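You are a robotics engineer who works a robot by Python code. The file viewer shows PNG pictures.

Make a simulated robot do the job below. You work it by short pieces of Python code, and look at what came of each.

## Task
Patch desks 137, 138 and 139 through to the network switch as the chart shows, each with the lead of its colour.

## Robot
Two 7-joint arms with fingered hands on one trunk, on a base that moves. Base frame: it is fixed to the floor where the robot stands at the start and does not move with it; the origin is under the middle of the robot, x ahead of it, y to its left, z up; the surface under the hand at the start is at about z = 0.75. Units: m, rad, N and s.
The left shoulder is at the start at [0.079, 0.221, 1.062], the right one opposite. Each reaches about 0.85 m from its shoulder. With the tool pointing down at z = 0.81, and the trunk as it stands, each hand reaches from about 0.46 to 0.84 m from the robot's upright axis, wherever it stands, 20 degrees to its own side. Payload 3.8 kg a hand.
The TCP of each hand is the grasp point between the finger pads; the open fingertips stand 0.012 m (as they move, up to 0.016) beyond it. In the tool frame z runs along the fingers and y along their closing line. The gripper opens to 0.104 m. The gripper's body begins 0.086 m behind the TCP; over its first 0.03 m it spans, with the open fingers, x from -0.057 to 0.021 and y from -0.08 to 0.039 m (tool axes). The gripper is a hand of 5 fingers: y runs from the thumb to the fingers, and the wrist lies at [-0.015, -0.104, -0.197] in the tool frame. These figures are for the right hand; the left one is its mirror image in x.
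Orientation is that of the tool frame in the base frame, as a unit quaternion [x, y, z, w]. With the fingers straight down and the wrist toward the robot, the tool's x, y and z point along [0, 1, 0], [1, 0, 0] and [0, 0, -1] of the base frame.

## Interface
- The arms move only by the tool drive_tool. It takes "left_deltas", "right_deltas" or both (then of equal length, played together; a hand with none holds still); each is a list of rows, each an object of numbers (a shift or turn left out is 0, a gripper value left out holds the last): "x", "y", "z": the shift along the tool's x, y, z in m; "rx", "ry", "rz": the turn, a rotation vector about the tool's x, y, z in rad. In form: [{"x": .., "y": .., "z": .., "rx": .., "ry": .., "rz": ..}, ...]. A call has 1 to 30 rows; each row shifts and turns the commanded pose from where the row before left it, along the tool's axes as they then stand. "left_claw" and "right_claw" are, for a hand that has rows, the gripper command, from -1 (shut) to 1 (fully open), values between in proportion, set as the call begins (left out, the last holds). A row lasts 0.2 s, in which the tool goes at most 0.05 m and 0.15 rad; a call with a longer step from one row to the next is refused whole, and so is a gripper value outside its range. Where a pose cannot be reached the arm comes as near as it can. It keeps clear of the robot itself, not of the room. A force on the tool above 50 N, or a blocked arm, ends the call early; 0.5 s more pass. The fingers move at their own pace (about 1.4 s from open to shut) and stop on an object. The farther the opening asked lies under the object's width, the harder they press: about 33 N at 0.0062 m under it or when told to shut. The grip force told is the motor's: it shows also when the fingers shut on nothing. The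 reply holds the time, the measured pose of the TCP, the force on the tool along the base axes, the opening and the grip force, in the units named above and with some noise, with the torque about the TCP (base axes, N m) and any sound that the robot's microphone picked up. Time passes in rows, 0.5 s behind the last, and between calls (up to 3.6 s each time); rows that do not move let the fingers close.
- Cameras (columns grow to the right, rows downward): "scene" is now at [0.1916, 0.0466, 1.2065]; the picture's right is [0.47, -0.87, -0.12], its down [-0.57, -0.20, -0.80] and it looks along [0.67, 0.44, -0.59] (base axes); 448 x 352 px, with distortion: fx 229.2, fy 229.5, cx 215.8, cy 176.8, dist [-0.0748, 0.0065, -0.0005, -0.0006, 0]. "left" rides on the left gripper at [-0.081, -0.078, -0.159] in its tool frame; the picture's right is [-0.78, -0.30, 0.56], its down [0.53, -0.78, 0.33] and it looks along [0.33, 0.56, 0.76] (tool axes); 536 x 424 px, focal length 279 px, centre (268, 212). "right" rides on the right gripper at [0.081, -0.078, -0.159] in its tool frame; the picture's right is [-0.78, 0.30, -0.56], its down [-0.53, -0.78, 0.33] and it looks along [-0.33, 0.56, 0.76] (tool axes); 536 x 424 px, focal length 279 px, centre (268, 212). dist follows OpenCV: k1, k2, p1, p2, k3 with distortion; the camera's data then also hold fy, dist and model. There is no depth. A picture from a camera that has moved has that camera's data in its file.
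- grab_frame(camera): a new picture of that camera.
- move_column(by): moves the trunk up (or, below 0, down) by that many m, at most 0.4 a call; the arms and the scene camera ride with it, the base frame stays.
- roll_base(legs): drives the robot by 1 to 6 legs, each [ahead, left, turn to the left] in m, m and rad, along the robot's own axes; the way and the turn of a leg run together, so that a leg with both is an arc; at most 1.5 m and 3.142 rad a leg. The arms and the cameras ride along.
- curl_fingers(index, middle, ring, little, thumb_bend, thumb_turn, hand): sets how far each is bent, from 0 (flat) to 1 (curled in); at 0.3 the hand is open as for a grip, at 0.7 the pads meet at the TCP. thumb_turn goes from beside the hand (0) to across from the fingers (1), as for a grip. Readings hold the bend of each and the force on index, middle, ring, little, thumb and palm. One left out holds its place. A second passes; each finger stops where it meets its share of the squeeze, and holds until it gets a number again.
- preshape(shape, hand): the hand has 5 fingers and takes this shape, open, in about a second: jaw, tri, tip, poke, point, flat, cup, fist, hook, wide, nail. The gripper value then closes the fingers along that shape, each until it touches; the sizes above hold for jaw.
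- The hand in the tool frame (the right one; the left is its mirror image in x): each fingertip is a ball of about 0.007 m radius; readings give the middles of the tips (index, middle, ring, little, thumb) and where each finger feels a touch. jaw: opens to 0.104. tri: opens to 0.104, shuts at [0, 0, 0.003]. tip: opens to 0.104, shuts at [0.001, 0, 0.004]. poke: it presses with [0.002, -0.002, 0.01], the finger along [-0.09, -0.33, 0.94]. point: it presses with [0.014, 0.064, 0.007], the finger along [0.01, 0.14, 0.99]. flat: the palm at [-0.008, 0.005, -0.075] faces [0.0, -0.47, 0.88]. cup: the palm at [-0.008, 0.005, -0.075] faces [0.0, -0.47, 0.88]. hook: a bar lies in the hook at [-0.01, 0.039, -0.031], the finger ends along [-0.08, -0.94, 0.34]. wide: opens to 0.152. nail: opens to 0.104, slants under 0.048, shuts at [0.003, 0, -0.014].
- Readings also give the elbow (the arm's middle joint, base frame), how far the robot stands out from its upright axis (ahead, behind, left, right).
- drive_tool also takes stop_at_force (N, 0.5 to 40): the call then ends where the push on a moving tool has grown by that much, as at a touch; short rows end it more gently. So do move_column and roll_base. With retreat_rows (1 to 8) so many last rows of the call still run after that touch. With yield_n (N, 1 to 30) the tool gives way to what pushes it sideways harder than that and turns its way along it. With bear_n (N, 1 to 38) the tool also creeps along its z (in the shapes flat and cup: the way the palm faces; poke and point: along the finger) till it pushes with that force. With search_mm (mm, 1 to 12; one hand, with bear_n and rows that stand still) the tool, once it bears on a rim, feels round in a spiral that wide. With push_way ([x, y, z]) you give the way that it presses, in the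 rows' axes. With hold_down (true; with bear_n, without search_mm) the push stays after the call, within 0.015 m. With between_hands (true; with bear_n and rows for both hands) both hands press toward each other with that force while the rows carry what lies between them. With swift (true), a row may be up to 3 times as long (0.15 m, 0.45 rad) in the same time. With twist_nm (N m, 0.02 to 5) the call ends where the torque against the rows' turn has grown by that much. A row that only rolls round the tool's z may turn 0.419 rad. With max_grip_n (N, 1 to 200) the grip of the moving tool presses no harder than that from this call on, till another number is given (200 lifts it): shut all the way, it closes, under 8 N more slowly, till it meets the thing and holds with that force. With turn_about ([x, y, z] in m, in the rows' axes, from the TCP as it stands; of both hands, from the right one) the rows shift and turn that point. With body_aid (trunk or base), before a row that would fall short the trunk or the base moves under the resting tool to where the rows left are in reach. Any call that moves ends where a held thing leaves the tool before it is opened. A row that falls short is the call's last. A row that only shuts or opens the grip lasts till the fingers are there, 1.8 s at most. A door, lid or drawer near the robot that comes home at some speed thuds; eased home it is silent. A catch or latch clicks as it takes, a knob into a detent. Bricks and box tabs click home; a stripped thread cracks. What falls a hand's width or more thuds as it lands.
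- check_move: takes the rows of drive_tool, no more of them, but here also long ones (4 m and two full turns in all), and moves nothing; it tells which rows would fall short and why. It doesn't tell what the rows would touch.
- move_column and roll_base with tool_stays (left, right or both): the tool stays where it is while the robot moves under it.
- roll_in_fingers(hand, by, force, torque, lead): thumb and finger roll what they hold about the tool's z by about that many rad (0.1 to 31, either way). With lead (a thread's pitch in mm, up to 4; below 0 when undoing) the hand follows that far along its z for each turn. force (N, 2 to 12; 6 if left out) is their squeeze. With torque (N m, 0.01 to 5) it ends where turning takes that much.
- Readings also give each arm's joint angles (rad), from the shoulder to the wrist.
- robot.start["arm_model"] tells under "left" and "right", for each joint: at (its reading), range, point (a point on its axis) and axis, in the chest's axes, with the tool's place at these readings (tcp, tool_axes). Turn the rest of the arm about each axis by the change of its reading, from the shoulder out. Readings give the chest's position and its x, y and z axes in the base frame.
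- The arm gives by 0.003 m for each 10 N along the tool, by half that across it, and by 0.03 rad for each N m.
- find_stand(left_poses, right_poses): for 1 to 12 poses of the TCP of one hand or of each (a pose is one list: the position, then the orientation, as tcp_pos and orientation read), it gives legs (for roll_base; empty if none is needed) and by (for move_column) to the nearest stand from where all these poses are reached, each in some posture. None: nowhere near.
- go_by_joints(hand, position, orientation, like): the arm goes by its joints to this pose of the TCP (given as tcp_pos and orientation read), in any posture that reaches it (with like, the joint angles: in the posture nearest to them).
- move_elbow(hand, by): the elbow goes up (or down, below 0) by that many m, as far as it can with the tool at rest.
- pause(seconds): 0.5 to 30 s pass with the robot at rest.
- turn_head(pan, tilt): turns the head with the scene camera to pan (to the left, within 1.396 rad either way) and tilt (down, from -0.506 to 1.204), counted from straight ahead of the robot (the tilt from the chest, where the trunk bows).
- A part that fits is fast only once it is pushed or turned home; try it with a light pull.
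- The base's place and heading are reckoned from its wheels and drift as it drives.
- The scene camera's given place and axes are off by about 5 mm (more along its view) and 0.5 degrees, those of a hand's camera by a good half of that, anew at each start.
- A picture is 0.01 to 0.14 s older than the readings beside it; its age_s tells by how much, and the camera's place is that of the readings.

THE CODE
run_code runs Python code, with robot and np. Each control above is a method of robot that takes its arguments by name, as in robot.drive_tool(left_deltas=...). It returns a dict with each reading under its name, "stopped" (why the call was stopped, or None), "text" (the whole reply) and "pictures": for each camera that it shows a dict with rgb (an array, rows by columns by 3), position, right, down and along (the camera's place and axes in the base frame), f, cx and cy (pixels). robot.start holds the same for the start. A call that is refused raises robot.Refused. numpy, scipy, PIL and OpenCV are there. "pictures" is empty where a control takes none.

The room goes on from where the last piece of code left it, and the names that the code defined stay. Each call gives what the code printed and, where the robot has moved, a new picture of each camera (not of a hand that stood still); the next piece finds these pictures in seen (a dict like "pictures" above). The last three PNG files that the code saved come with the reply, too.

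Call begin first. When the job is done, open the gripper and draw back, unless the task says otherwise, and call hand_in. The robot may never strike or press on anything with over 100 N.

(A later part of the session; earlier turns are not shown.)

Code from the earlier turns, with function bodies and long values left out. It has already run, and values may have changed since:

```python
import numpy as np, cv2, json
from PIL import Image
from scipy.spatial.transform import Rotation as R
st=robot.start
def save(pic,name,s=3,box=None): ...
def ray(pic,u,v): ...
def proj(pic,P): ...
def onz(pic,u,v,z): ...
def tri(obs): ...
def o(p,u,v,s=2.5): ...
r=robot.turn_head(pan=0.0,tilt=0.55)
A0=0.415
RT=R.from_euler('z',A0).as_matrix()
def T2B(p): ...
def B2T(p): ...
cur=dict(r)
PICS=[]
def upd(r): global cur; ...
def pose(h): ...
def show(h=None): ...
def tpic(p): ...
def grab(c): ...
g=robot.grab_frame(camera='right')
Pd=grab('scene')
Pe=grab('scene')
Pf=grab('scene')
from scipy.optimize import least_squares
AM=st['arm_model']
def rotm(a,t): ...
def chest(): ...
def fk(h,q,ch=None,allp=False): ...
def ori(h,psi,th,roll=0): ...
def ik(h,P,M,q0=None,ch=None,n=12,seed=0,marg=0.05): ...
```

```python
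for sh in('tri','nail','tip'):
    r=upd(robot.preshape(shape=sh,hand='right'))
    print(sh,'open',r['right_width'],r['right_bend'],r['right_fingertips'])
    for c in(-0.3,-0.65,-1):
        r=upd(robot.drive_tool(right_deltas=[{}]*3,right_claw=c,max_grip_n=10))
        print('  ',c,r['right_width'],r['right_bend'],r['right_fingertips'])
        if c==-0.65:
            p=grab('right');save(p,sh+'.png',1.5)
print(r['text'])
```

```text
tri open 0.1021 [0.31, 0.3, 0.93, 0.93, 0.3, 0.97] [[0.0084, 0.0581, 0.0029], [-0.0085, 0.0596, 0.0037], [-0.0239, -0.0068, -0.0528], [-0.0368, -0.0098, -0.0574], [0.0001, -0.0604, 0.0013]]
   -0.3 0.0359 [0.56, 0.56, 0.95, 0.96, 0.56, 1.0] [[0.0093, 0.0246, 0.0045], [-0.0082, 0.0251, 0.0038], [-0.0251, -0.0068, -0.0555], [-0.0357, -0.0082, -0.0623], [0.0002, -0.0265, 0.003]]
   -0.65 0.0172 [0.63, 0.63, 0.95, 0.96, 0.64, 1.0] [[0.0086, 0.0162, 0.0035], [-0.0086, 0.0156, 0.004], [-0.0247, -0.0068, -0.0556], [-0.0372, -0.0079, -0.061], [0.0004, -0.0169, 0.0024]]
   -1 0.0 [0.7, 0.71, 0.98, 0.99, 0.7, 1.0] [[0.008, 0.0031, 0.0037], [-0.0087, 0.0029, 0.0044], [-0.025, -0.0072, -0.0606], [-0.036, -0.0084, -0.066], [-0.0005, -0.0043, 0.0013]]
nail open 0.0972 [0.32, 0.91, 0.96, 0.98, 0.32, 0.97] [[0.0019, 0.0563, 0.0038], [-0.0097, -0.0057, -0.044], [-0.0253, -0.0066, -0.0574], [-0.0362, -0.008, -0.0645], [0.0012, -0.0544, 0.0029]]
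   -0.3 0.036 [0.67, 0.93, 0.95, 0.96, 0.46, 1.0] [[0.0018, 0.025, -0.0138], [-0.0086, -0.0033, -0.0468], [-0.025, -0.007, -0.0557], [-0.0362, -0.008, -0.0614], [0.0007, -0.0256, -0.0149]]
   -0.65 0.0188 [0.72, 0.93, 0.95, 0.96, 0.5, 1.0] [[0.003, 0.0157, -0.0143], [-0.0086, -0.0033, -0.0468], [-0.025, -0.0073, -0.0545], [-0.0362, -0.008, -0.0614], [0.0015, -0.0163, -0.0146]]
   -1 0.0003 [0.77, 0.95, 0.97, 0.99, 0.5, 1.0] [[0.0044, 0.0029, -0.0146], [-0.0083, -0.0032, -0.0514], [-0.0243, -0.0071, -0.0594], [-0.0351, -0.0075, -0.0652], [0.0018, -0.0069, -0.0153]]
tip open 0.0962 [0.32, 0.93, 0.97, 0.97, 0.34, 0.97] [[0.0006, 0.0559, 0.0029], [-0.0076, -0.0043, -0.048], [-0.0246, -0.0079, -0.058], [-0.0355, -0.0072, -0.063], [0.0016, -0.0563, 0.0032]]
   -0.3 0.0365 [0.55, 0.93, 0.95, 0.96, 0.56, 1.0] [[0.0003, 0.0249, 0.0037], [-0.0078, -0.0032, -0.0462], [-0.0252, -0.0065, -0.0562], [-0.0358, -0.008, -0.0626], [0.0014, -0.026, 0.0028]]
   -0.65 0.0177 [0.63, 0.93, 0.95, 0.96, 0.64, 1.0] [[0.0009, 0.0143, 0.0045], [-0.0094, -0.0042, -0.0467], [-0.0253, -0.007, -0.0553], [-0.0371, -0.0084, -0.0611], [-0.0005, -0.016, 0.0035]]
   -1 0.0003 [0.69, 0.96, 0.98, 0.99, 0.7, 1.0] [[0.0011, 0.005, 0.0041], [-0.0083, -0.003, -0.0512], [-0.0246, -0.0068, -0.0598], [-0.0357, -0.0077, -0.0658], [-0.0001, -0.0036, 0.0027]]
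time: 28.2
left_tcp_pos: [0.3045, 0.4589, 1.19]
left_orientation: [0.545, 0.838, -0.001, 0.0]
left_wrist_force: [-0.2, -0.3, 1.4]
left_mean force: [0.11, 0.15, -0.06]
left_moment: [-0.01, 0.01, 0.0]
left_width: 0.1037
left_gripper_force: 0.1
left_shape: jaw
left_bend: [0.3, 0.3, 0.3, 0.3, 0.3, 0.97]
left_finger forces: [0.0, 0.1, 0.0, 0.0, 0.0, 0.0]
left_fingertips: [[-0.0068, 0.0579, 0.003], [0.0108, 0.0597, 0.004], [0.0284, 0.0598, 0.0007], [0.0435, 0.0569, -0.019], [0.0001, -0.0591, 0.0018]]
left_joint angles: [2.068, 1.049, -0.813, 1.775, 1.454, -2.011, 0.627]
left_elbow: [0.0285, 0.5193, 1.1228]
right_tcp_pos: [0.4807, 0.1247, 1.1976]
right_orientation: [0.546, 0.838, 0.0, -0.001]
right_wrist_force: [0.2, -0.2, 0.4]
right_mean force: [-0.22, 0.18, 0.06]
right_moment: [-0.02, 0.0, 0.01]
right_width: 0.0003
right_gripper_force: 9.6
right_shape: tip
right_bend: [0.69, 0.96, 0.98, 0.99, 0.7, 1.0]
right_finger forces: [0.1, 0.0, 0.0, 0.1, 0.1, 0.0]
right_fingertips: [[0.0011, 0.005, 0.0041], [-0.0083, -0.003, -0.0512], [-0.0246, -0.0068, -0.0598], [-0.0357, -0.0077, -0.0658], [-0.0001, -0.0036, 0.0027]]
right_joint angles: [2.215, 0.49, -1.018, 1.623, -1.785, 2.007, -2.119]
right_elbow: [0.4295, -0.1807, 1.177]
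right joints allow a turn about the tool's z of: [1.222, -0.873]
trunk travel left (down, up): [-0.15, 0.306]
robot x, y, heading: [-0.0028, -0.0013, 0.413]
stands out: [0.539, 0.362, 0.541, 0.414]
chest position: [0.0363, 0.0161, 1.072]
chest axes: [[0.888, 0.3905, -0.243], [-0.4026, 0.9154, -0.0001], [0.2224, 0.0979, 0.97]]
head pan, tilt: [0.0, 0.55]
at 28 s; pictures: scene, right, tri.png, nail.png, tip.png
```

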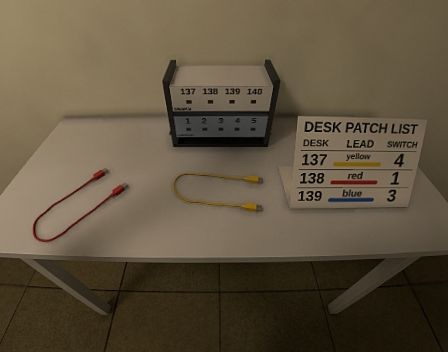

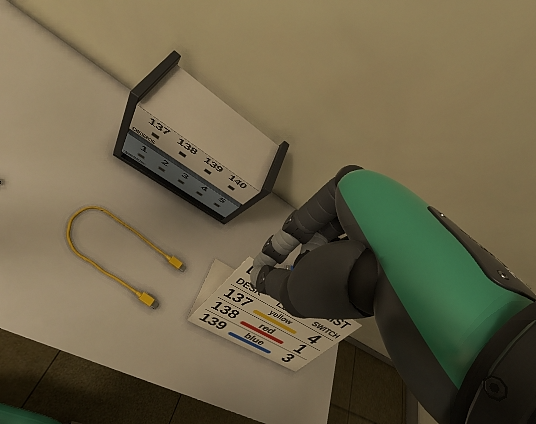

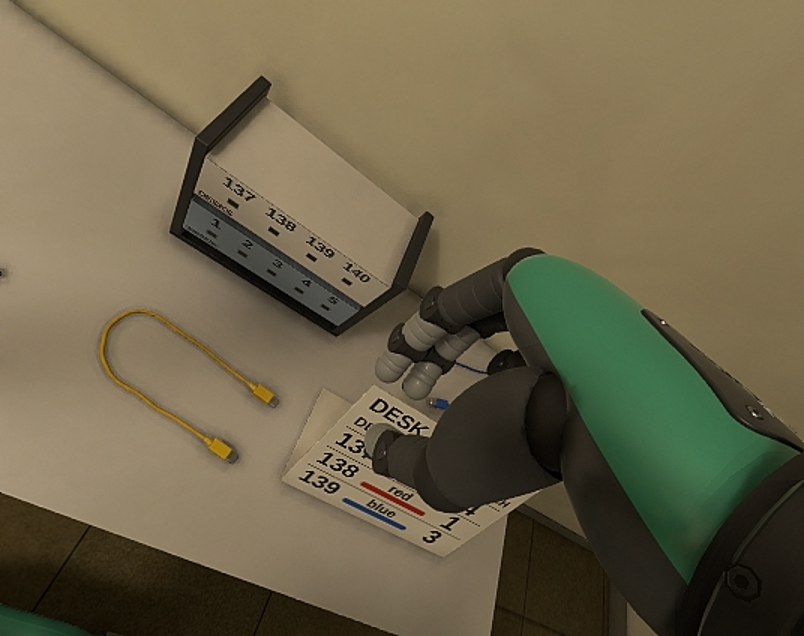

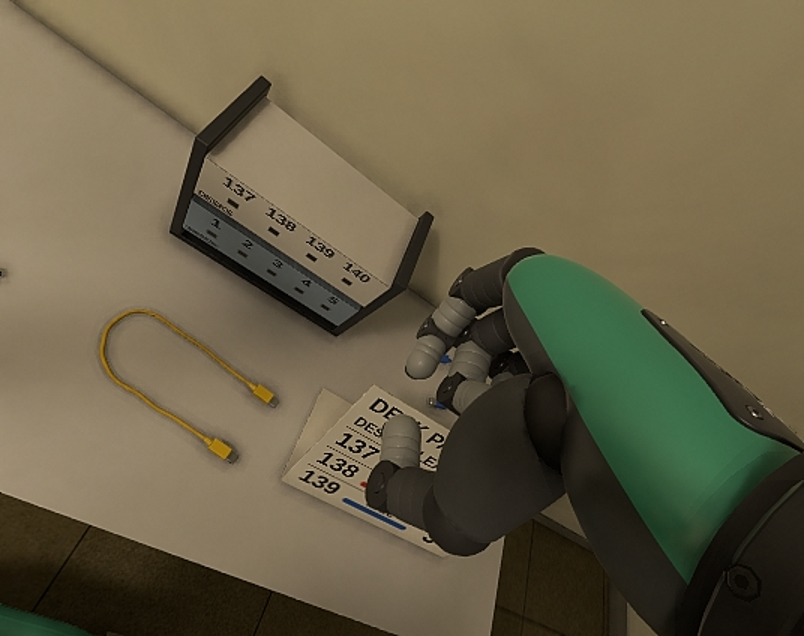

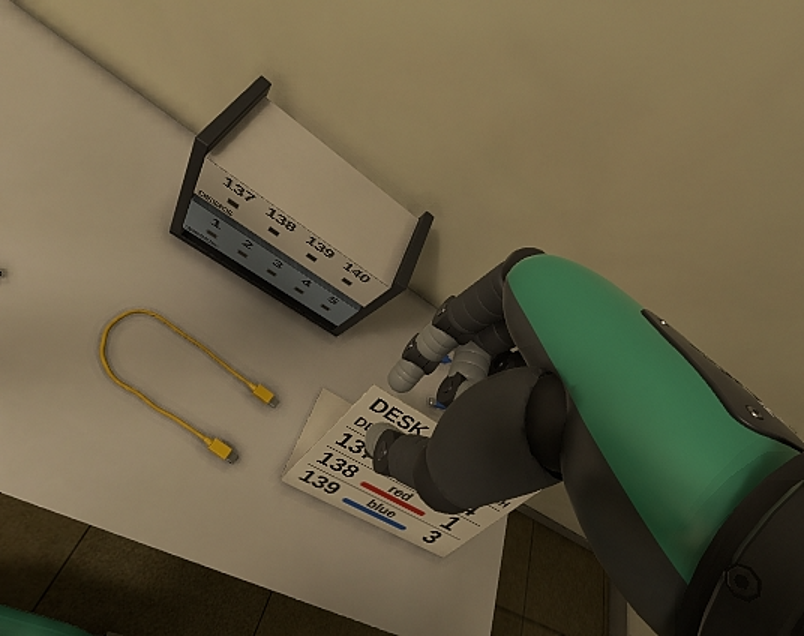

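```python
def mkrows(p0,M0,way,ds=0.03,dr=0.1):
    rows=[];p,M=p0,M0
    for P,N in way:
        P=np.array(P,float); N=M if N is None else N
        rv=R.from_matrix(M.T@N).as_rotvec()
        n=int(max(1,np.ceil(np.linalg.norm(P-p)/ds),np.ceil(np.linalg.norm(rv)/dr)))
        dp=(P-p)/n
        for i in range(n):
            l=M.T@dp; rows.append(dict(x=float(l[0]),y=float(l[1]),z=float(l[2]),rx=float(rv[0]/n),ry=float(rv[1]/n),rz=float(rv[2]/n)))
            M=M@R.from_rotvec(rv/n).as_matrix()
        p=P
    return rows
def chk(h,way,ds=0.1,dr=0.3):
    rows=mkrows(*pose(h),way,ds,dr)
    r=robot.check_move(**{h+'_deltas':rows}); print(len(rows),r['text']); return r
def go(h,P,M=None,ds=0.03,dr=0.1,claw=None,via=(),quiet=False,**kw):
    rows=mkrows(*pose(h),list(via)+[(P,M)],ds,dr)
    for i in range(0,len(rows),30):
        a={h+'_deltas':rows[i:i+30]}
        if claw is not None:a[h+'_claw']=claw
        r=upd(robot.drive_tool(**a,**kw))
        if r['stopped']: break
    p,m=pose(h)
    if not quiet or r['stopped']:
        print('go',h,'p',p,'err',(p-P).round(4),'rot err',None if M is None else R.from_matrix(m@M.T).as_rotvec().round(3),'F',B2T(cur[h+'_wrist_force']).round(1),'w',cur[h+'_width'],'el',B2T(cur[h+'_elbow']).round(2),'stop',r['stopped'])
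    extra(r)
    return r
def extra(r):
    for l in r['text'].split('\n'):
        k=l.split(':')[0]
        if k in st or k.endswith('mean force') or 'joints allow' in k: continue
        print('  >>',l)
def oriA(al,yaw=0):
    z=np.array([np.sin(al),0,-np.cos(al)]);y=np.array([np.cos(al),0,np.sin(al)])
    return rotm([0,0,1],yaw)@np.c_[np.cross(y,z),y,z]
chk('right',[([0.52,-0.03,1.05],oriA(0.3)),([0.58,-0.03,0.92],oriA(0.5))])
```

```text
4 every row is in reach
right fingertips at the last pose, as now bent (base frame): [[0.549, 0.209, 0.92], [0.521, 0.187, 0.965], [0.522, 0.169, 0.97], [0.523, 0.157, 0.975], [0.542, 0.205, 0.916]]
at 28 s; pictures: scene
```

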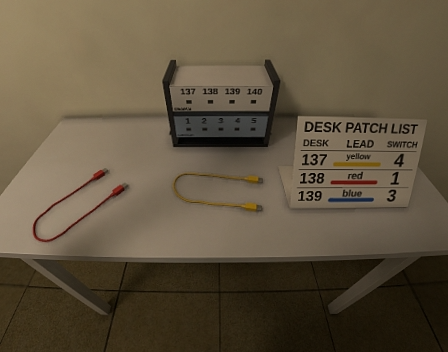

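```python
go('right',[0.52,-0.03,1.05],oriA(0.3),claw=-0.2)
V1=grab('right')
go('right',[0.58,-0.03,0.93],oriA(0.5))
V2=grab('right'); save(V2,'a.png',2.5)
show('right')
```

```text
go right p [ 0.5202 -0.0316  1.0491] err [ 0.0002 -0.0016 -0.0009] rot err [-0.003 -0.002 -0.005] F [-0.9 -0.1 -0.2] w 0.0406 el [ 0.32 -0.36  1.14] stop None
go right p [ 0.5809 -0.0267  0.9347] err [0.0009 0.0033 0.0047] rot err [-0.001  0.002  0.001] F [0.4 0.2 0.4] w 0.0406 el [ 0.33 -0.37  1.09] stop None
right p [ 0.5809 -0.0267  0.9347] x [-0.001  1.    -0.001] z [ 0.477 -0.001 -0.879] F [0.4 0.2 0.4] w 0.0406 g 0.1 ff [0.1, 0.0, 0.1, 0.1, 0.0, 0.0]
   q [1.909, 0.611, -1.681, 2.093, -2.681, 1.445, -1.532] elbow [ 0.331 -0.367  1.086]
   stopped: None t 31.6
at 32 s; pictures: scene, right, a.png
```

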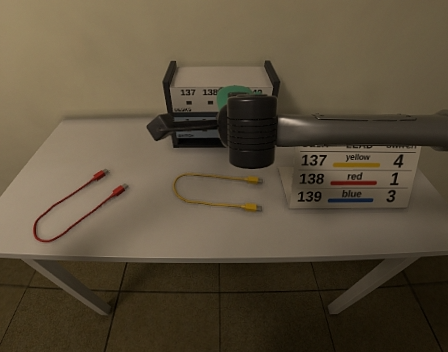

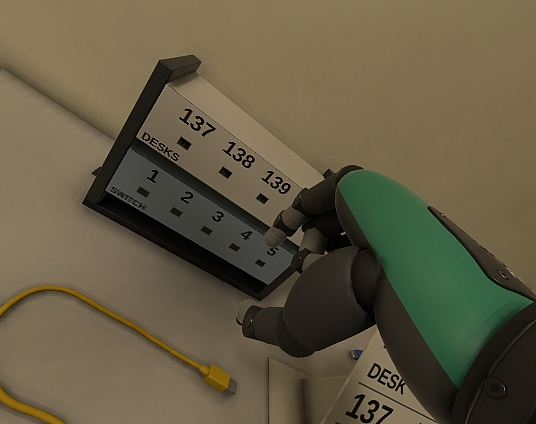

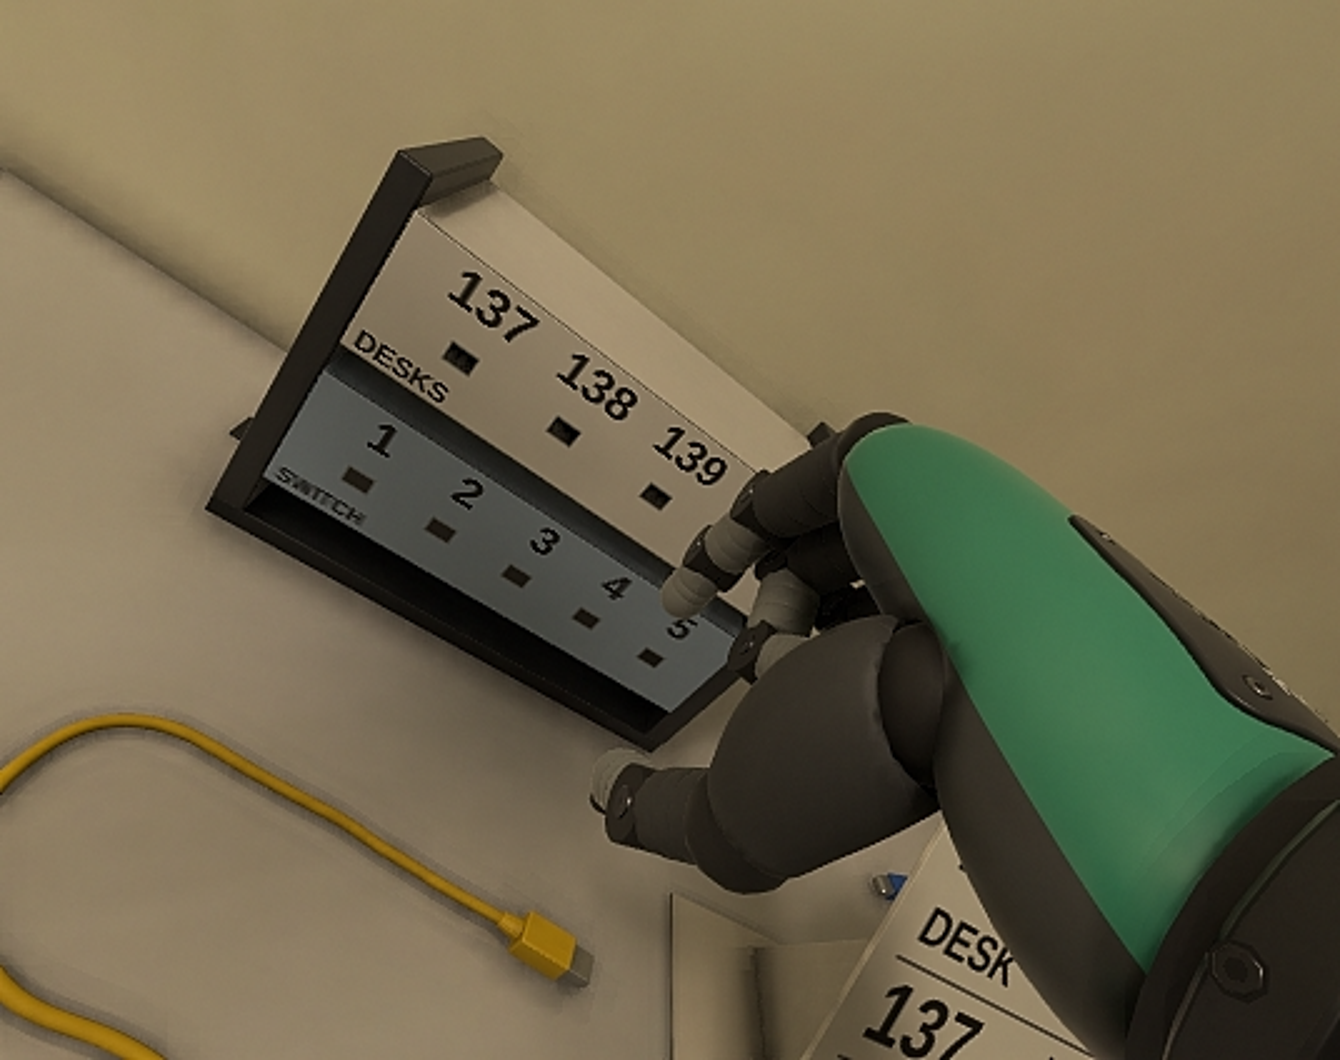

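```python
upd(robot.pause(seconds=0.5));show('right');print(cur['chest position'])
V2=grab('right')
go('right',[0.68,-0.05,0.88],oriA(0.7));upd(robot.pause(seconds=0.5));show('right')
V3=grab('right'); save(V3,'a.png',4,(0,0,340,300))
go('right',[0.58,-0.09,0.84],oriA(0.0),via=[([0.6,-0.06,0.88],oriA(0.3))]);upd(robot.pause(seconds=0.5));show('right')
V4=grab('right'); save(V4,'b.png',2.5)
```

```text
right p [ 0.581  -0.0268  0.9347] x [-0.001  1.    -0.001] z [ 0.477 -0.001 -0.879] F [-0.2 -0.2 -0.2] w 0.0406 g 0.0 ff [0.0, 0.0, 0.0, 0.0, 0.1, 0.0]
   q [1.909, 0.613, -1.681, 2.093, -2.681, 1.445, -1.532] elbow [ 0.332 -0.364  1.086]
   stopped: None t 32.1
[0.037, 0.018, 1.0724]
go right p [ 0.6815 -0.0521  0.8778] err [ 0.0015 -0.0021 -0.0022] rot err [ 0.007 -0.004  0.005] F [0.1 0.6 0. ] w 0.0406 el [ 0.34 -0.29  1.17] stop None
right p [ 0.6807 -0.0515  0.8763] x [-0.001  1.     0.005] z [ 0.647  0.005 -0.763] F [-0.1 -0.1  0.4] w 0.0406 g 0.2 ff [0.1, 0.0, 0.0, 0.0, 0.0, 0.0]
   q [2.246, 0.274, -2.431, 1.763, -2.873, 1.098, -0.84] elbow [ 0.347 -0.282  1.174]
   stopped: None t 33.9
go right p [ 0.5793 -0.0908  0.8421] err [-0.0007 -0.0008  0.0021] rot err [0.001 0.003 0.001] F [0.3 0.9 0.6] w 0.0406 el [ 0.31 -0.37  1.17] stop None
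right p [ 0.5792 -0.0907  0.8421] x [-0.001  1.    -0.002] z [-0.003 -0.002 -1.   ] F [1.3 1.1 0.1] w 0.0406 g 0.0 ff [0.0, 0.0, 0.1, 0.1, 0.0, 0.0]
   q [2.274, 0.597, -2.176, 1.887, -1.997, 0.969, -1.674] elbow [ 0.314 -0.365  1.166]
   stopped: None t 37.1
at 37 s; pictures: scene, right, a.png, b.png
```

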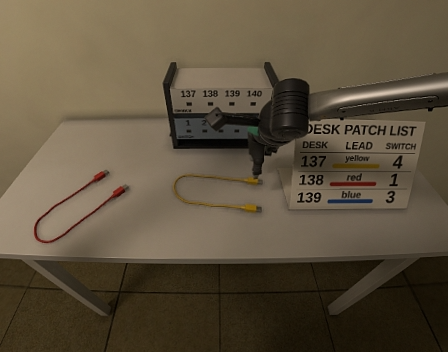

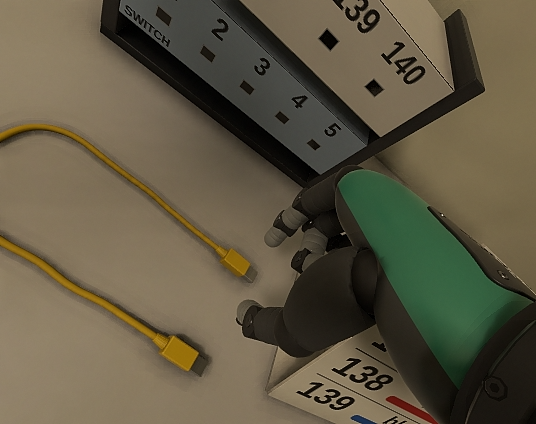

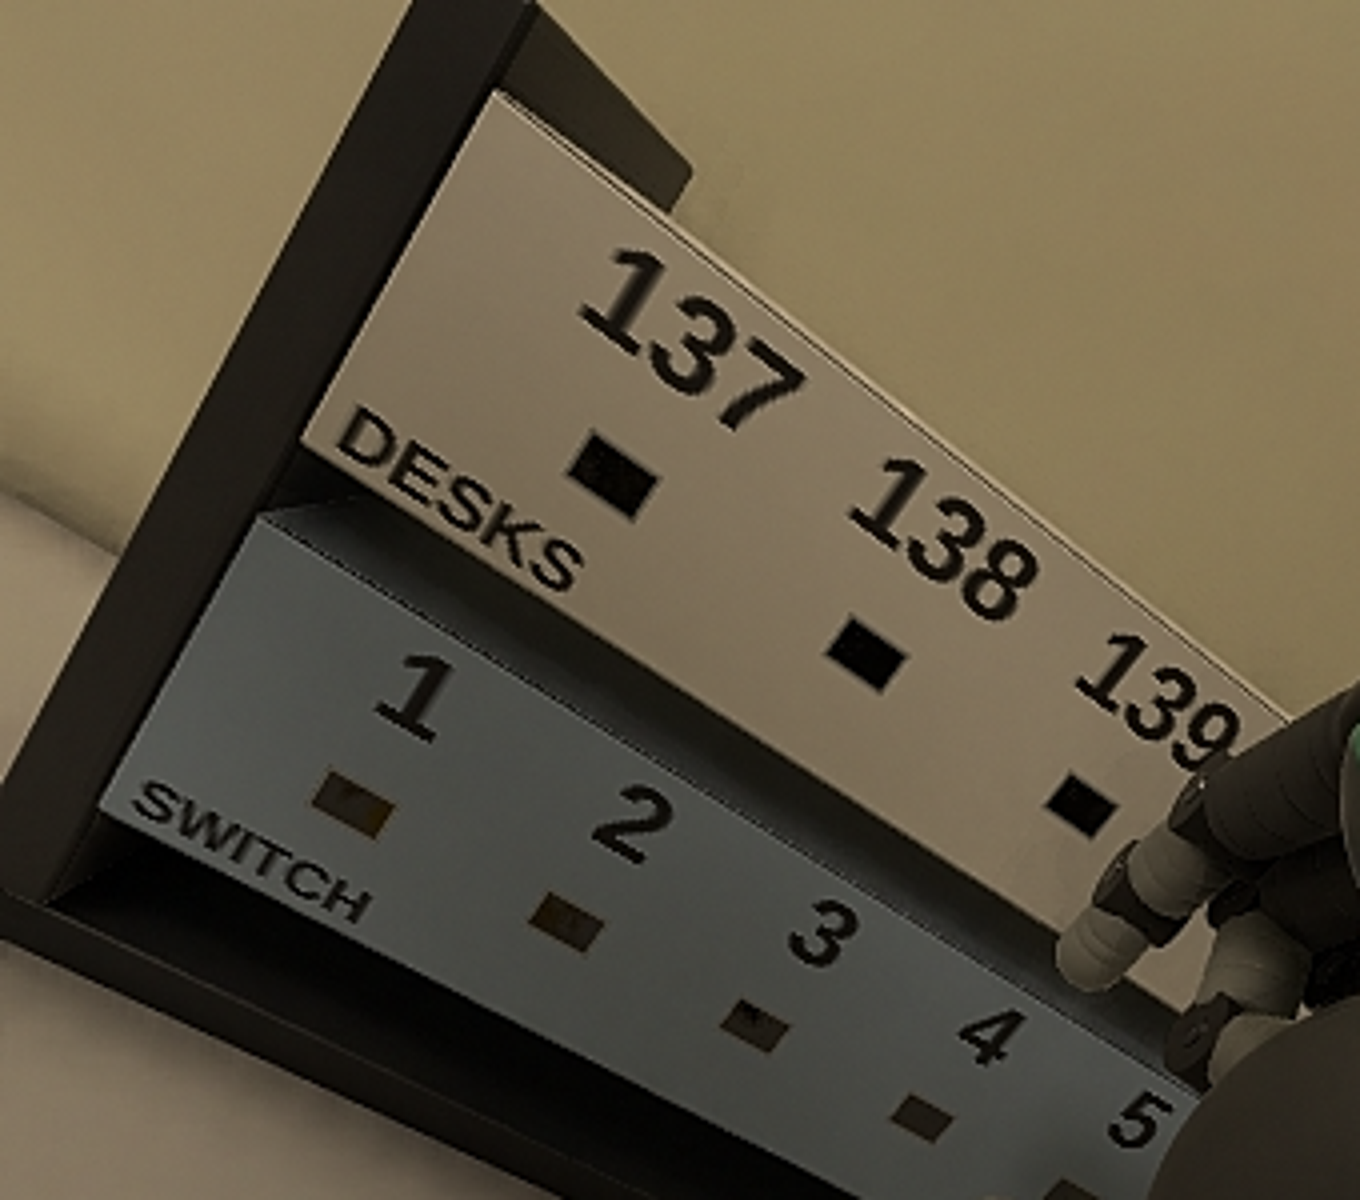

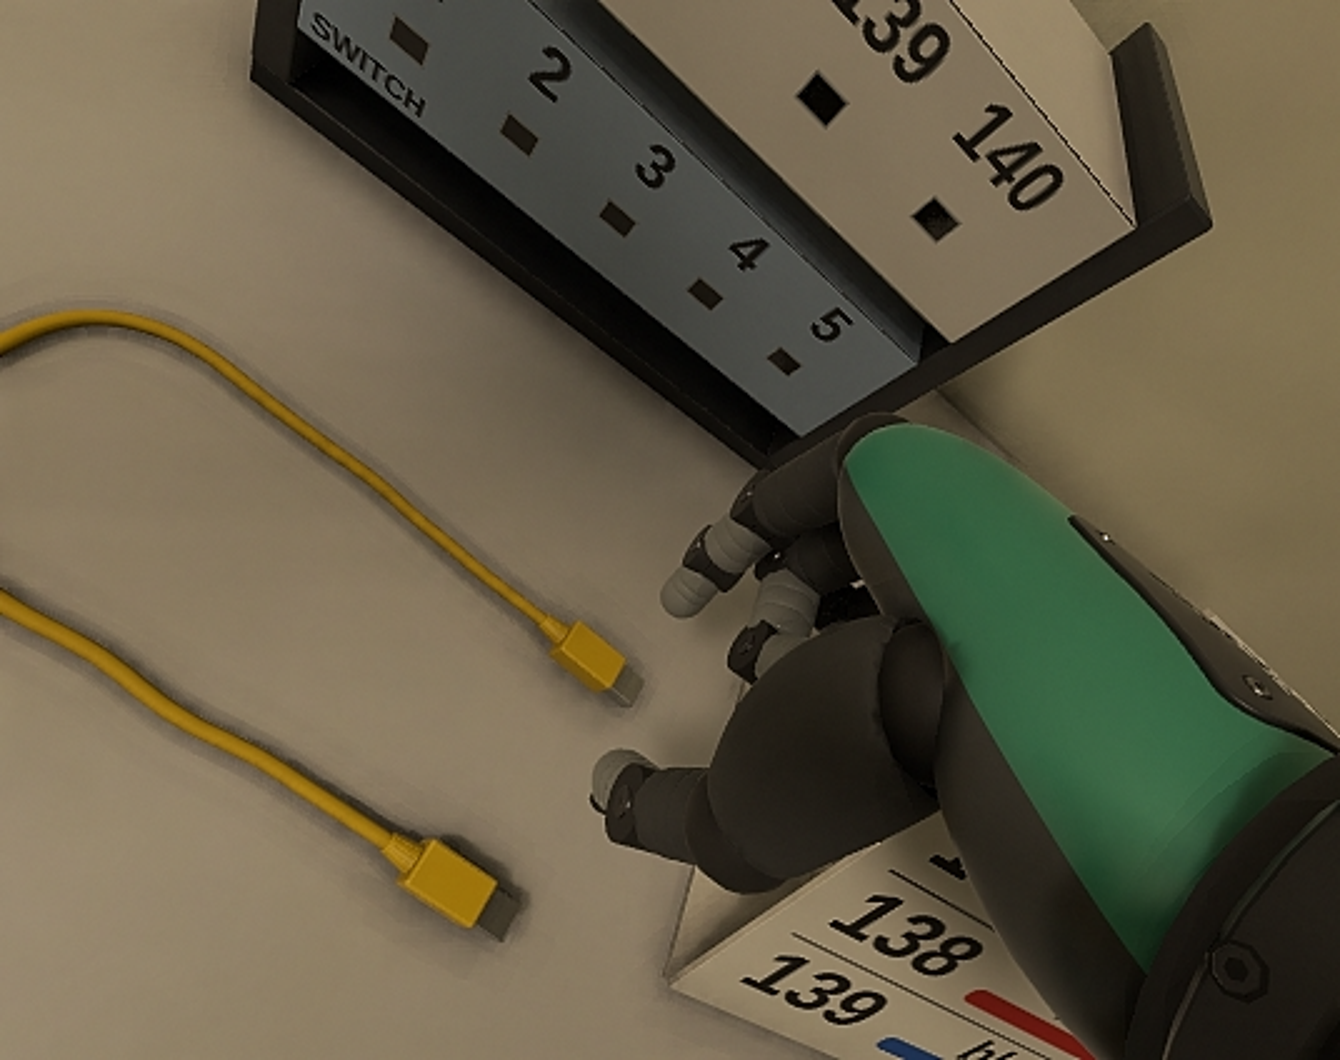

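```python
def look(h,P,M,**kw):
    go(h,P,M,**kw);upd(robot.pause(seconds=0.5));return grab(h)
V5=look('right',[0.62,-0.10,0.81],oriA(0.35,0.0),via=[([0.60,-0.09,0.84],oriA(0.2))])
V6=look('right',[0.61,-0.03,0.83],oriA(0.3,-0.6))
V7=look('right',[0.66,0.0,0.85],oriA(0.6,-0.6))
V8=look('right',[0.64,-0.06,0.86],oriA(0.5,0.4))
def montage(ps,name,s=1.25,cols=2):
    ims=[np.asarray(p['rgb']).astype(np.uint8) if isinstance(p,dict) else p for p in ps]
    H=max(i.shape[0] for i in ims);W=max(i.shape[1] for i in ims);rows=(len(ims)+cols-1)//cols
    out=np.zeros((H*rows,W*cols,3),np.uint8)
    for k,i in enumerate(ims): out[k//cols*H:k//cols*H+i.shape[0],k%cols*W:k%cols*W+i.shape[1]]=i
    Image.fromarray(out).resize((int(W*cols*s),int(H*rows*s)),Image.BICUBIC).save(name)
montage([V5,V6,V7,V8],'a.png')
```

```text
go right p [ 0.6219 -0.1001  0.8078] err [ 0.0019 -0.0001 -0.0022] rot err [ 0.002 -0.004  0.002] F [0.6 0.1 0.4] w 0.0406 el [ 0.33 -0.37  1.12] stop None
go right p [ 0.6096 -0.0318  0.831 ] err [-0.0004 -0.0018  0.001 ] rot err [-0.003  0.003  0.003] F [-0.4  0.5  0.4] w 0.0406 el [ 0.37 -0.24  1.11] stop None
go right p [0.6572 0.0003 0.8524] err [-0.0028  0.0003  0.0024] rot err [-0.002 -0.004 -0.002] F [ 0.7 -0.9 -0.5] w 0.0406 el [ 0.37 -0.18  1.08] stop None
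go right p [ 0.6404 -0.0601  0.8582] err [ 0.0004 -0.0001 -0.0018] rot err [-0.003 -0.004 -0.003] F [ 0.3  0.2 -0.1] w 0.0406 el [ 0.3  -0.42  1.07] stop None
at 46 s; pictures: scene, right, a.png
```

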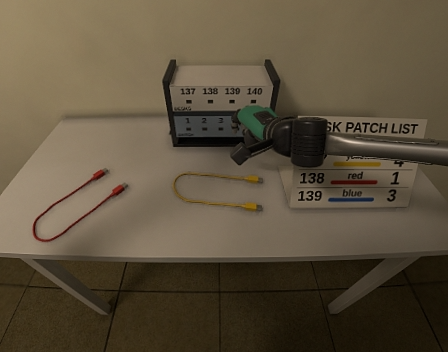

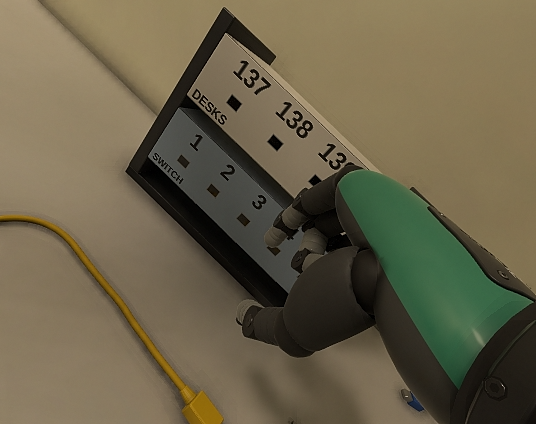

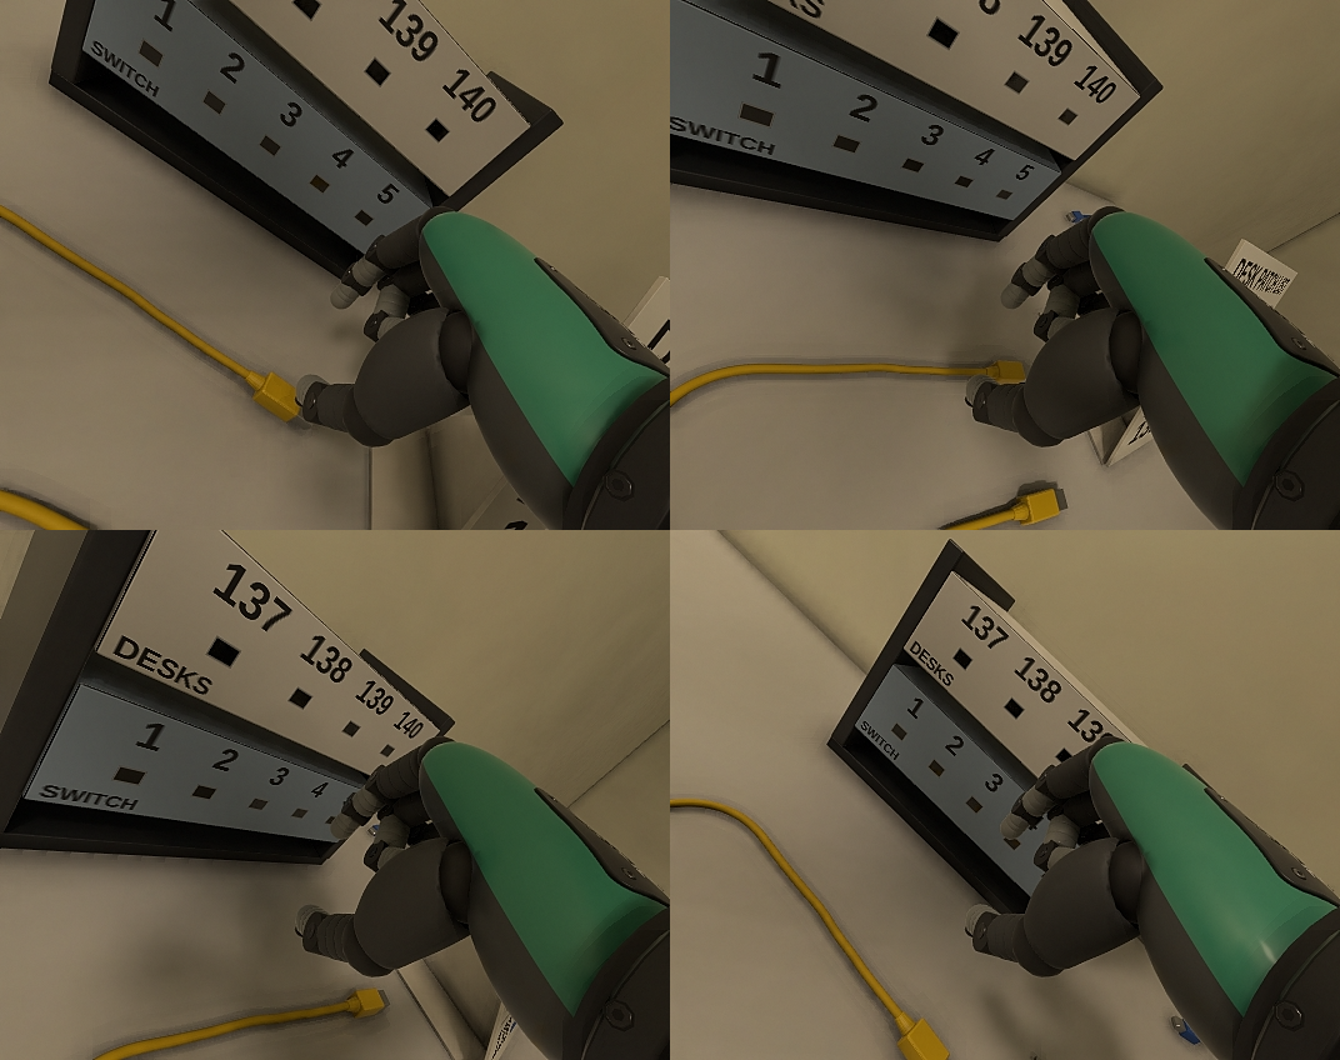

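```python
from scipy import ndimage as ndi
print(tri([o(V3,613,475,4),o(V2,460,358),o(V7,223,652-530,1.25),o(V8,962-670,658-530,1.25)]))
print(tri([o(V3,353,804,4),o(V2,358,480),o(V7,129,775-530,1.25),o(V8,899-670,732-530,1.25),o(V4,408,40),o(V5,151,53,1.25)]))
print(tri([o(V2,650,657),o(V4,783,362),o(V5,364,217,1.25),o(V6,1004-670,194,1.25)]))
print(tri([o(V4,935,219),o(V5,437,130,1.25),o(V6,1068-670,116,1.25)]))
# camera pose relative to tool as given
for p in (V2,V3,V4,V5,V6,V7,V8):
    P,M=p['tcp'];print(M.T@(p['position']-P),M.T@p['along'],M.T@p['right'])
```

```text
(array([0.7477, 0.0653, 0.9018]), array([0.001 , 0.0016, 0.0012, 0.0008]))
(array([0.7484, 0.0737, 0.8152]), array([0.0009, 0.002 , 0.0008, 0.0016, 0.0006, 0.0013]))
(array([ 0.7477, -0.1126,  0.8157]), array([0.0021, 0.0005, 0.0013, 0.0008]))
(array([ 0.7488, -0.1052,  0.9027]), array([0.0003, 0.0002, 0.0002]))
[ 0.0814 -0.0798 -0.1597] [-0.3329  0.5561  0.7616] [-0.7766  0.2963 -0.5559]
[ 0.0818 -0.077  -0.1602] [-0.333   0.5554  0.762 ] [-0.7763  0.2973 -0.5559]
[ 0.0794 -0.0796 -0.1593] [-0.3309  0.5576  0.7614] [-0.7771  0.2968 -0.555 ]
[ 0.0806 -0.0788 -0.1609] [-0.3323  0.5553  0.7623] [-0.7759  0.2985 -0.5557]
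[ 0.0808 -0.0777 -0.1606] [-0.3345  0.5564  0.7607] [-0.7765  0.2946 -0.557 ]
[ 0.0812 -0.0774 -0.1599] [-0.3325  0.559   0.7595] [-0.7763  0.295  -0.557 ]
[ 0.0816 -0.0784 -0.1606] [-0.3355  0.5549  0.7612] [-0.7756  0.2959 -0.5576]
at 46 s; pictures: none, as the robot has not moved
```

```python
PORTL={'137':(0.0855,0.087),'138':(0.0285,0.087),'139':(-0.0285,0.087),'140':(-0.0855,0.087),'1':(0.093,0),'2':(0.0465,0),'3':(0,0),'4':(-0.0465,0),'5':(-0.093,0)}
RACK=np.array([0.748,-0.0197,0.8153,0.0])
def rackM(rk): return rotm([0,0,1],rk[3])
def port(n,rk=None,PL=None):
    rk=RACK if rk is None else rk; a,b=(PL or PORTL)[n]
    return rk[:3]+rackM(rk)@np.array([0,a,b])
CAL={'right':np.zeros(6),'left':np.zeros(6),'scene':np.zeros(6)}
def cal(p,c=None):
    c=CAL[p['cam']] if c is None else c
    C=np.c_[p['right'],p['down'],p['along']];q=dict(p)
    q['position']=p['position']+C@c[:3];C=C@R.from_rotvec(c[3:6]).as_matrix()
    q['right'],q['down'],q['along']=C.T
    return q
def projN(pic,P):
    d=np.asarray(P)-pic['position'];w=d@pic['along'];x=d@pic['right']/w;y=d@pic['down']/w
    if pic.get('dist') is not None:
        k1,k2,p1,p2,k3=pic['dist'];r2=x*x+y*y;s=1+k1*r2+k2*r2*r2
        x,y=x*s+2*p1*x*y+p2*(r2+2*x*x),y*s+p1*(r2+2*y*y)+2*p2*x*y
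    return np.stack([pic['cx']+pic['f']*x,pic['cy']+pic.get('fy',pic['f'])*y],-1)
def rect(pic,O,ex,ey,w,h,res):
    nx,ny=int(round(w/res)),int(round(h/res))
    a=(np.arange(nx)-(nx-1)/2)*res;b=(np.arange(ny)-(ny-1)/2)*res
    G=np.array(O)+a[None,:,None]*np.array(ex)+b[:,None,None]*np.array(ey)
    uv=projN(pic,G).astype(np.float32)
    return cv2.remap(np.asarray(pic['rgb']).astype(np.uint8),uv[...,0],uv[...,1],cv2.INTER_CUBIC),G,uv
def findport(p,n,rk=None,w=0.034,h=0.026):
    rk=RACK if rk is None else rk
    q=cal(p);M=rackM(rk);res=0.0002
    if (port(n,rk)-q['position'])@q['along']<0.05:return None
    im,G,uv=rect(q,port(n,rk),-M[:,1],[0,0,-1],w,h,res)
    H,W=p['rgb'].shape[:2]
    g=im.astype(float);g=g[...,1]+g[...,2]
    bg=np.median(g);lo=np.percentile(g,5)
    if bg-lo<12:return None
    lab,k=ndi.label(g<(bg*0.55+lo*0.45))
    best=None
    for i in range(1,k+1):
        m=ndi.binary_fill_holes(lab==i);ys,xs=np.nonzero(m);a=m.sum()*res*res*1e6
        ww=(xs.max()-xs.min()+1)*res*1e3;hh=(ys.max()-ys.min()+1)*res*1e3
        if 70<a<170 and a/(ww*hh)>0.72 and 10.5<ww<17 and 6.5<hh<12.5 and xs.min()>0 and ys.min()>0 and xs.max()<m.shape[1]-1 and ys.max()<m.shape[0]-1:
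            u=uv[m]
            if u[:,0].min()<1 or u[:,1].min()<1 or u[:,0].max()>W-2 or u[:,1].max()>H-2: continue
            best=(projN(q,G[m].mean(0)),xs.std()*12**.5*res*1e3,ys.std()*12**.5*res*1e3)
    return best
OB=[]
for p in (V1,V2,V3,V4,V5,V6,V7,V8):
    s=''
    for n in PORTL:
        b=findport(p,n)
        if b: OB.append((p,n,b[0]));s+=' %s(%.1f,%.1f)'%(n,b[1],b[2])
    print(p['id'],s)
def mkPL(s1,s2,dz,dv):
    d={n:(dv+s1*(1.5-i),dz) for i,n in enumerate(['137','138','139','140'])};d.update({str(i+1):(s2*(2-i),0) for i in range(5)});return d
def fromtcp(p):
    sg=1 if p['cam']=='right' else -1
    P,M=p['tcp'];q=dict(p)
    a=np.array([-0.3328*sg,0.5564,0.7613]);rr=np.array([-0.7763,0.2962*sg,-0.5563*sg]);a/=np.linalg.norm(a);rr-=a*(a@rr);rr/=np.linalg.norm(rr)
    q['position']=P+M@np.array([0.081*sg,-0.0783,-0.1600]);q['along']=M@a;q['right']=M@rr;q['down']=M@np.cross(a,rr)
    return q
for mode in(lambda p:p,fromtcp):
    def f(x):
        PL=mkPL(*x[4:8])
        return np.r_[np.concatenate([projN(cal(mode(p),x[8:14]),port(n,x[:4],PL))-uv for p,n,uv in OB]),x[8:11]/0.003*0.5,x[11:14]/0.005*0.5]
    s=least_squares(f,np.r_[RACK,0.057,0.0465,0.087,0,np.zeros(6)],x_scale=0.001)
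    print(s.x,'rms',np.sqrt((s.fun[:-6]**2).mean()))
    print(np.sqrt(np.diag(np.linalg.inv(s.jac.T@s.jac)))*0.5)
```

```text
9  137(13.8,9.7) 138(13.9,9.7) 139(13.8,9.7) 140(13.7,9.8) 1(13.6,9.3) 2(13.7,9.4) 3(13.5,9.2) 4(13.6,9.4) 5(13.6,9.3)
11  137(13.7,9.7) 138(13.7,9.7) 139(13.7,9.7) 1(13.7,9.4) 2(13.8,9.5) 3(13.8,9.5) 4(13.6,9.4) 5(13.6,9.3)
12  137(13.5,9.5) 138(13.5,9.5) 139(13.6,9.5) 1(13.2,9.2) 2(13.2,9.2) 3(13.2,9.2) 4(13.2,9.3) 5(13.3,9.2)
13  139(13.5,9.6) 140(13.5,9.6) 1(13.0,8.9) 2(13.3,9.3) 3(13.2,9.3) 4(13.3,9.3) 5(13.3,9.2)
14  139(13.7,9.6) 140(13.6,9.5) 1(13.3,9.3) 2(13.4,9.3) 3(13.3,9.3) 4(13.3,9.3) 5(13.2,9.2)
15  138(13.5,9.5) 139(13.8,9.7) 140(13.7,9.8) 1(13.3,9.3) 2(13.3,9.3) 3(13.3,9.2) 4(13.3,9.3) 5(13.6,9.5)
16  137(13.5,9.5) 138(13.7,9.7) 139(13.7,9.8) 140(13.8,9.9) 1(13.3,9.3) 2(13.3,9.3) 3(13.4,9.3) 4(13.6,9.6)
17  137(13.6,9.6) 138(13.6,9.6) 1(13.3,9.1) 2(13.3,9.3) 3(13.3,9.4)
[ 0.7485 -0.0198  0.821   0.0061  0.0563  0.0462  0.0854 -0.0001  0.0014 -0.0015  0.0013  0.0099  0.0042 -0.0001] rms 0.39785477265071334
[0.0003 0.0005 0.0009 0.0024 0.0001 0.0001 0.0002 0.0002 0.0008 0.0008 0.0003 0.0012 0.0012 0.0012]
[ 0.7495 -0.0167  0.8186 -0.0001  0.0561  0.046   0.0849 -0.0004 -0.0034 -0.0025  0.0028  0.0074  0.0066  0.0059] rms 0.47309242094394643
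[0.0003 0.0005 0.0009 0.0024 0.0001 0.0001 0.0002 0.0002 0.0008 0.0008 0.0003 0.0012 0.0012 0.0012]
at 46 s; pictures: none, as the robot has not moved
```

```python
PORTL=mkPL(0.056,0.046,0.085,0)
def f(x):
    return np.r_[np.concatenate([projN(cal(p,x[4:10]),port(n,x[:4]))-uv for p,n,uv in OB]),x[4:7]/0.003*0.5,x[7:10]/0.005*0.5]
s=least_squares(f,np.r_[RACK,np.zeros(6)],x_scale=0.001);print(s.x,np.sqrt((s.fun[:-6]**2).mean()))
RACK=s.x[:4].copy();CAL['right']=s.x[4:].copy()
def crop(p,c,r=30,s=8,gain=1.6):
    im=np.asarray(p['rgb']).astype(np.float32)*gain
    x0,y0=int(round(c[0]))-r,int(round(c[1]))-r
    Mx=np.array([[s,0,(-x0+0.5)*s-0.5],[0,s,(-y0+0.5)*s-0.5]])
    out=cv2.warpAffine(im,Mx,(2*r*s,2*r*s),flags=cv2.INTER_CUBIC)
    return np.ascontiguousarray(np.clip(out,0,255).astype(np.uint8)),Mx
cs=[(V4,(238,265)),(V4,(182,355)),(V2,(218,378)),(V5,(222,316)),(V6,(294,403)),(V7,(293,378))]
ims=[crop(p,c,36,6)[0] for p,c in cs]
montage(ims,'a.png',1,3)
print(tri([o(cal(V4),590,655),o(cal(V2),548,938),o(cal(V5),278,394,1.25),o(cal(V7),368,1000-530,1.25)]))
print(tri([o(cal(V4),450,880),o(cal(V6),1040-670,503,1.25)]))
```

```text
[ 0.7481 -0.02    0.8226  0.0057  0.0026 -0.0026  0.0016  0.0091  0.0032 -0.0014] 0.42146953939481646
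(array([ 0.6082, -0.1021,  0.7651]), array([0.001 , 0.0004, 0.0014, 0.0003]))
(array([ 0.5214, -0.0884,  0.765 ]), array([0.0006, 0.0006]))
at 46 s; pictures: a.png
```

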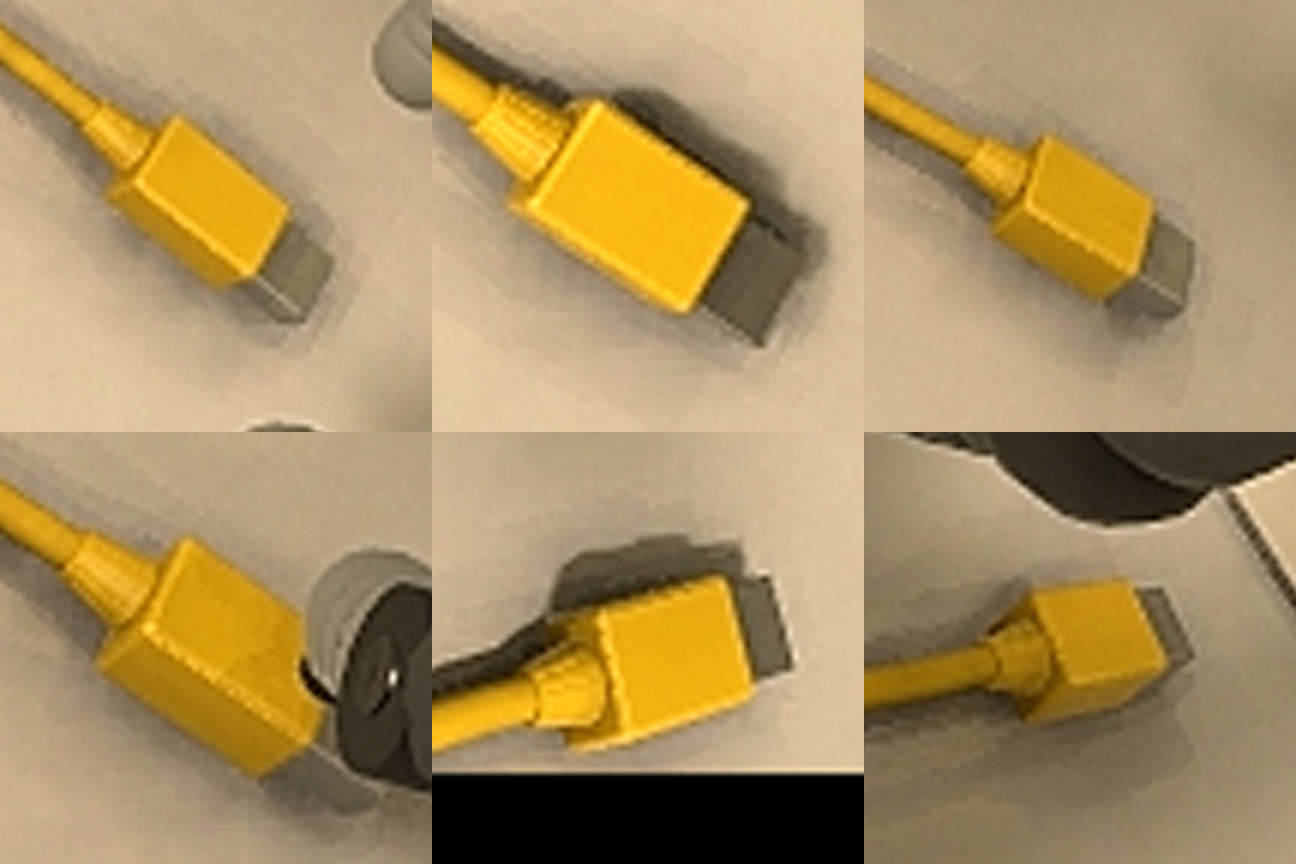

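```python
DIM=np.array([0.022,0.016,0.013,0.012,0.012,0.008,0.0])
def corner(k,D=None):
    L,W,H,l,w,h,dz=DIM if D is None else D
    sy=1 if k[-1]=='L' else -1
    if k[0]=='n':  # ntL nbR
        return np.array([L/2+l,sy*w/2,dz+(h/2 if k[1]=='t' else -h/2)])
    if k[0]=='r':  # nose root
        return np.array([L/2,sy*w/2,dz+(h/2 if k[1]=='t' else -h/2)])
    return np.array([L/2 if k[1]=='F' else -L/2,sy*W/2,H/2 if k[0]=='t' else -H/2])
def uncrop(c,r,s,xy,off=(0,0)):
    return np.array([round(c[0])-r+(xy[0]-off[0]+0.5)/s-0.5,round(c[1])-r+(xy[1]-off[1]+0.5)/s-0.5])
lab=[(0,0,dict(tBL=(177,118),tFL=(291,209),tFR=(251,275),tBR=(135,187),bBR=(107,200),bFR=(224,287),ntL=(334,259),ntR=(303,319),nbR=(283,325))),
(2,0,dict(tBL=(1045,136),tFL=(1156,214),tFR=(1135,273),tBR=(1022,203),bBR=(993,229),bFR=(1102,301),ntL=(1195,246),ntR=(1184,304),nbR=(1166,319))),
(3,0,dict(tBL=(187,538),tBR=(150,628),tFR=(306,742),bBR=(97,662),bFR=(261,777))),
(5,0,dict(tBL=(1036,589),tFL=(1128,579),tFR=(1167,665),tBR=(1067,681),bBR=(1026,722),ntL=(1162,587),ntR=(1196,657))),
(1,1,dict(tBL=(599,99),tFL=(751,205),tFR=(685,315),tBR=(527,213),ntL=(807,257),ntR=(762,347))),
(4,1,dict(tBL=(602,607),tFL=(724,575),tFR=(754,690),tBR=(621,733),ntL=(772,575),ntR=(794,667)))]
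def f(x):
    out=[]
    for j,(t,k,d) in enumerate(lab):
        p,c=cs[t];q=cal(p);P=x[7+4*k:11+4*k];sh=x[15+2*j:17+2*j]
        for n,xy in d.items():
            out.append(projN(q,P[:3]+rotm([0,0,1],P[3])@corner(n,x[:7]))+sh-uncrop(c,36,6,xy,(t%3*432,t//3*432)))
    return np.r_[np.concatenate(out),x[15:]*0.5]
s=least_squares(f,np.r_[DIM,0.608,-0.102,0.76,-1.57,0.521,-0.088,0.76,-1.57,np.zeros(12)],x_scale=0.001)
print(s.x[:7]*1000,s.x[7:15],s.x[15:],np.sqrt((s.fun**2).mean()))
```

```text
[24.8865 13.765  10.6808 11.4736 11.4842  5.8262  0.9337] [ 0.6086 -0.1043  0.7604 -1.7366  0.5203 -0.0886  0.7625 -1.7295] [ 0.4207 -1.3387 -0.8608  0.8096  0.2892  0.1896  0.8956  0.2124  0.9422 -0.7649 -0.0512  1.1712] 0.40974526691727525
at 46 s; pictures: none, as the robot has not moved
```

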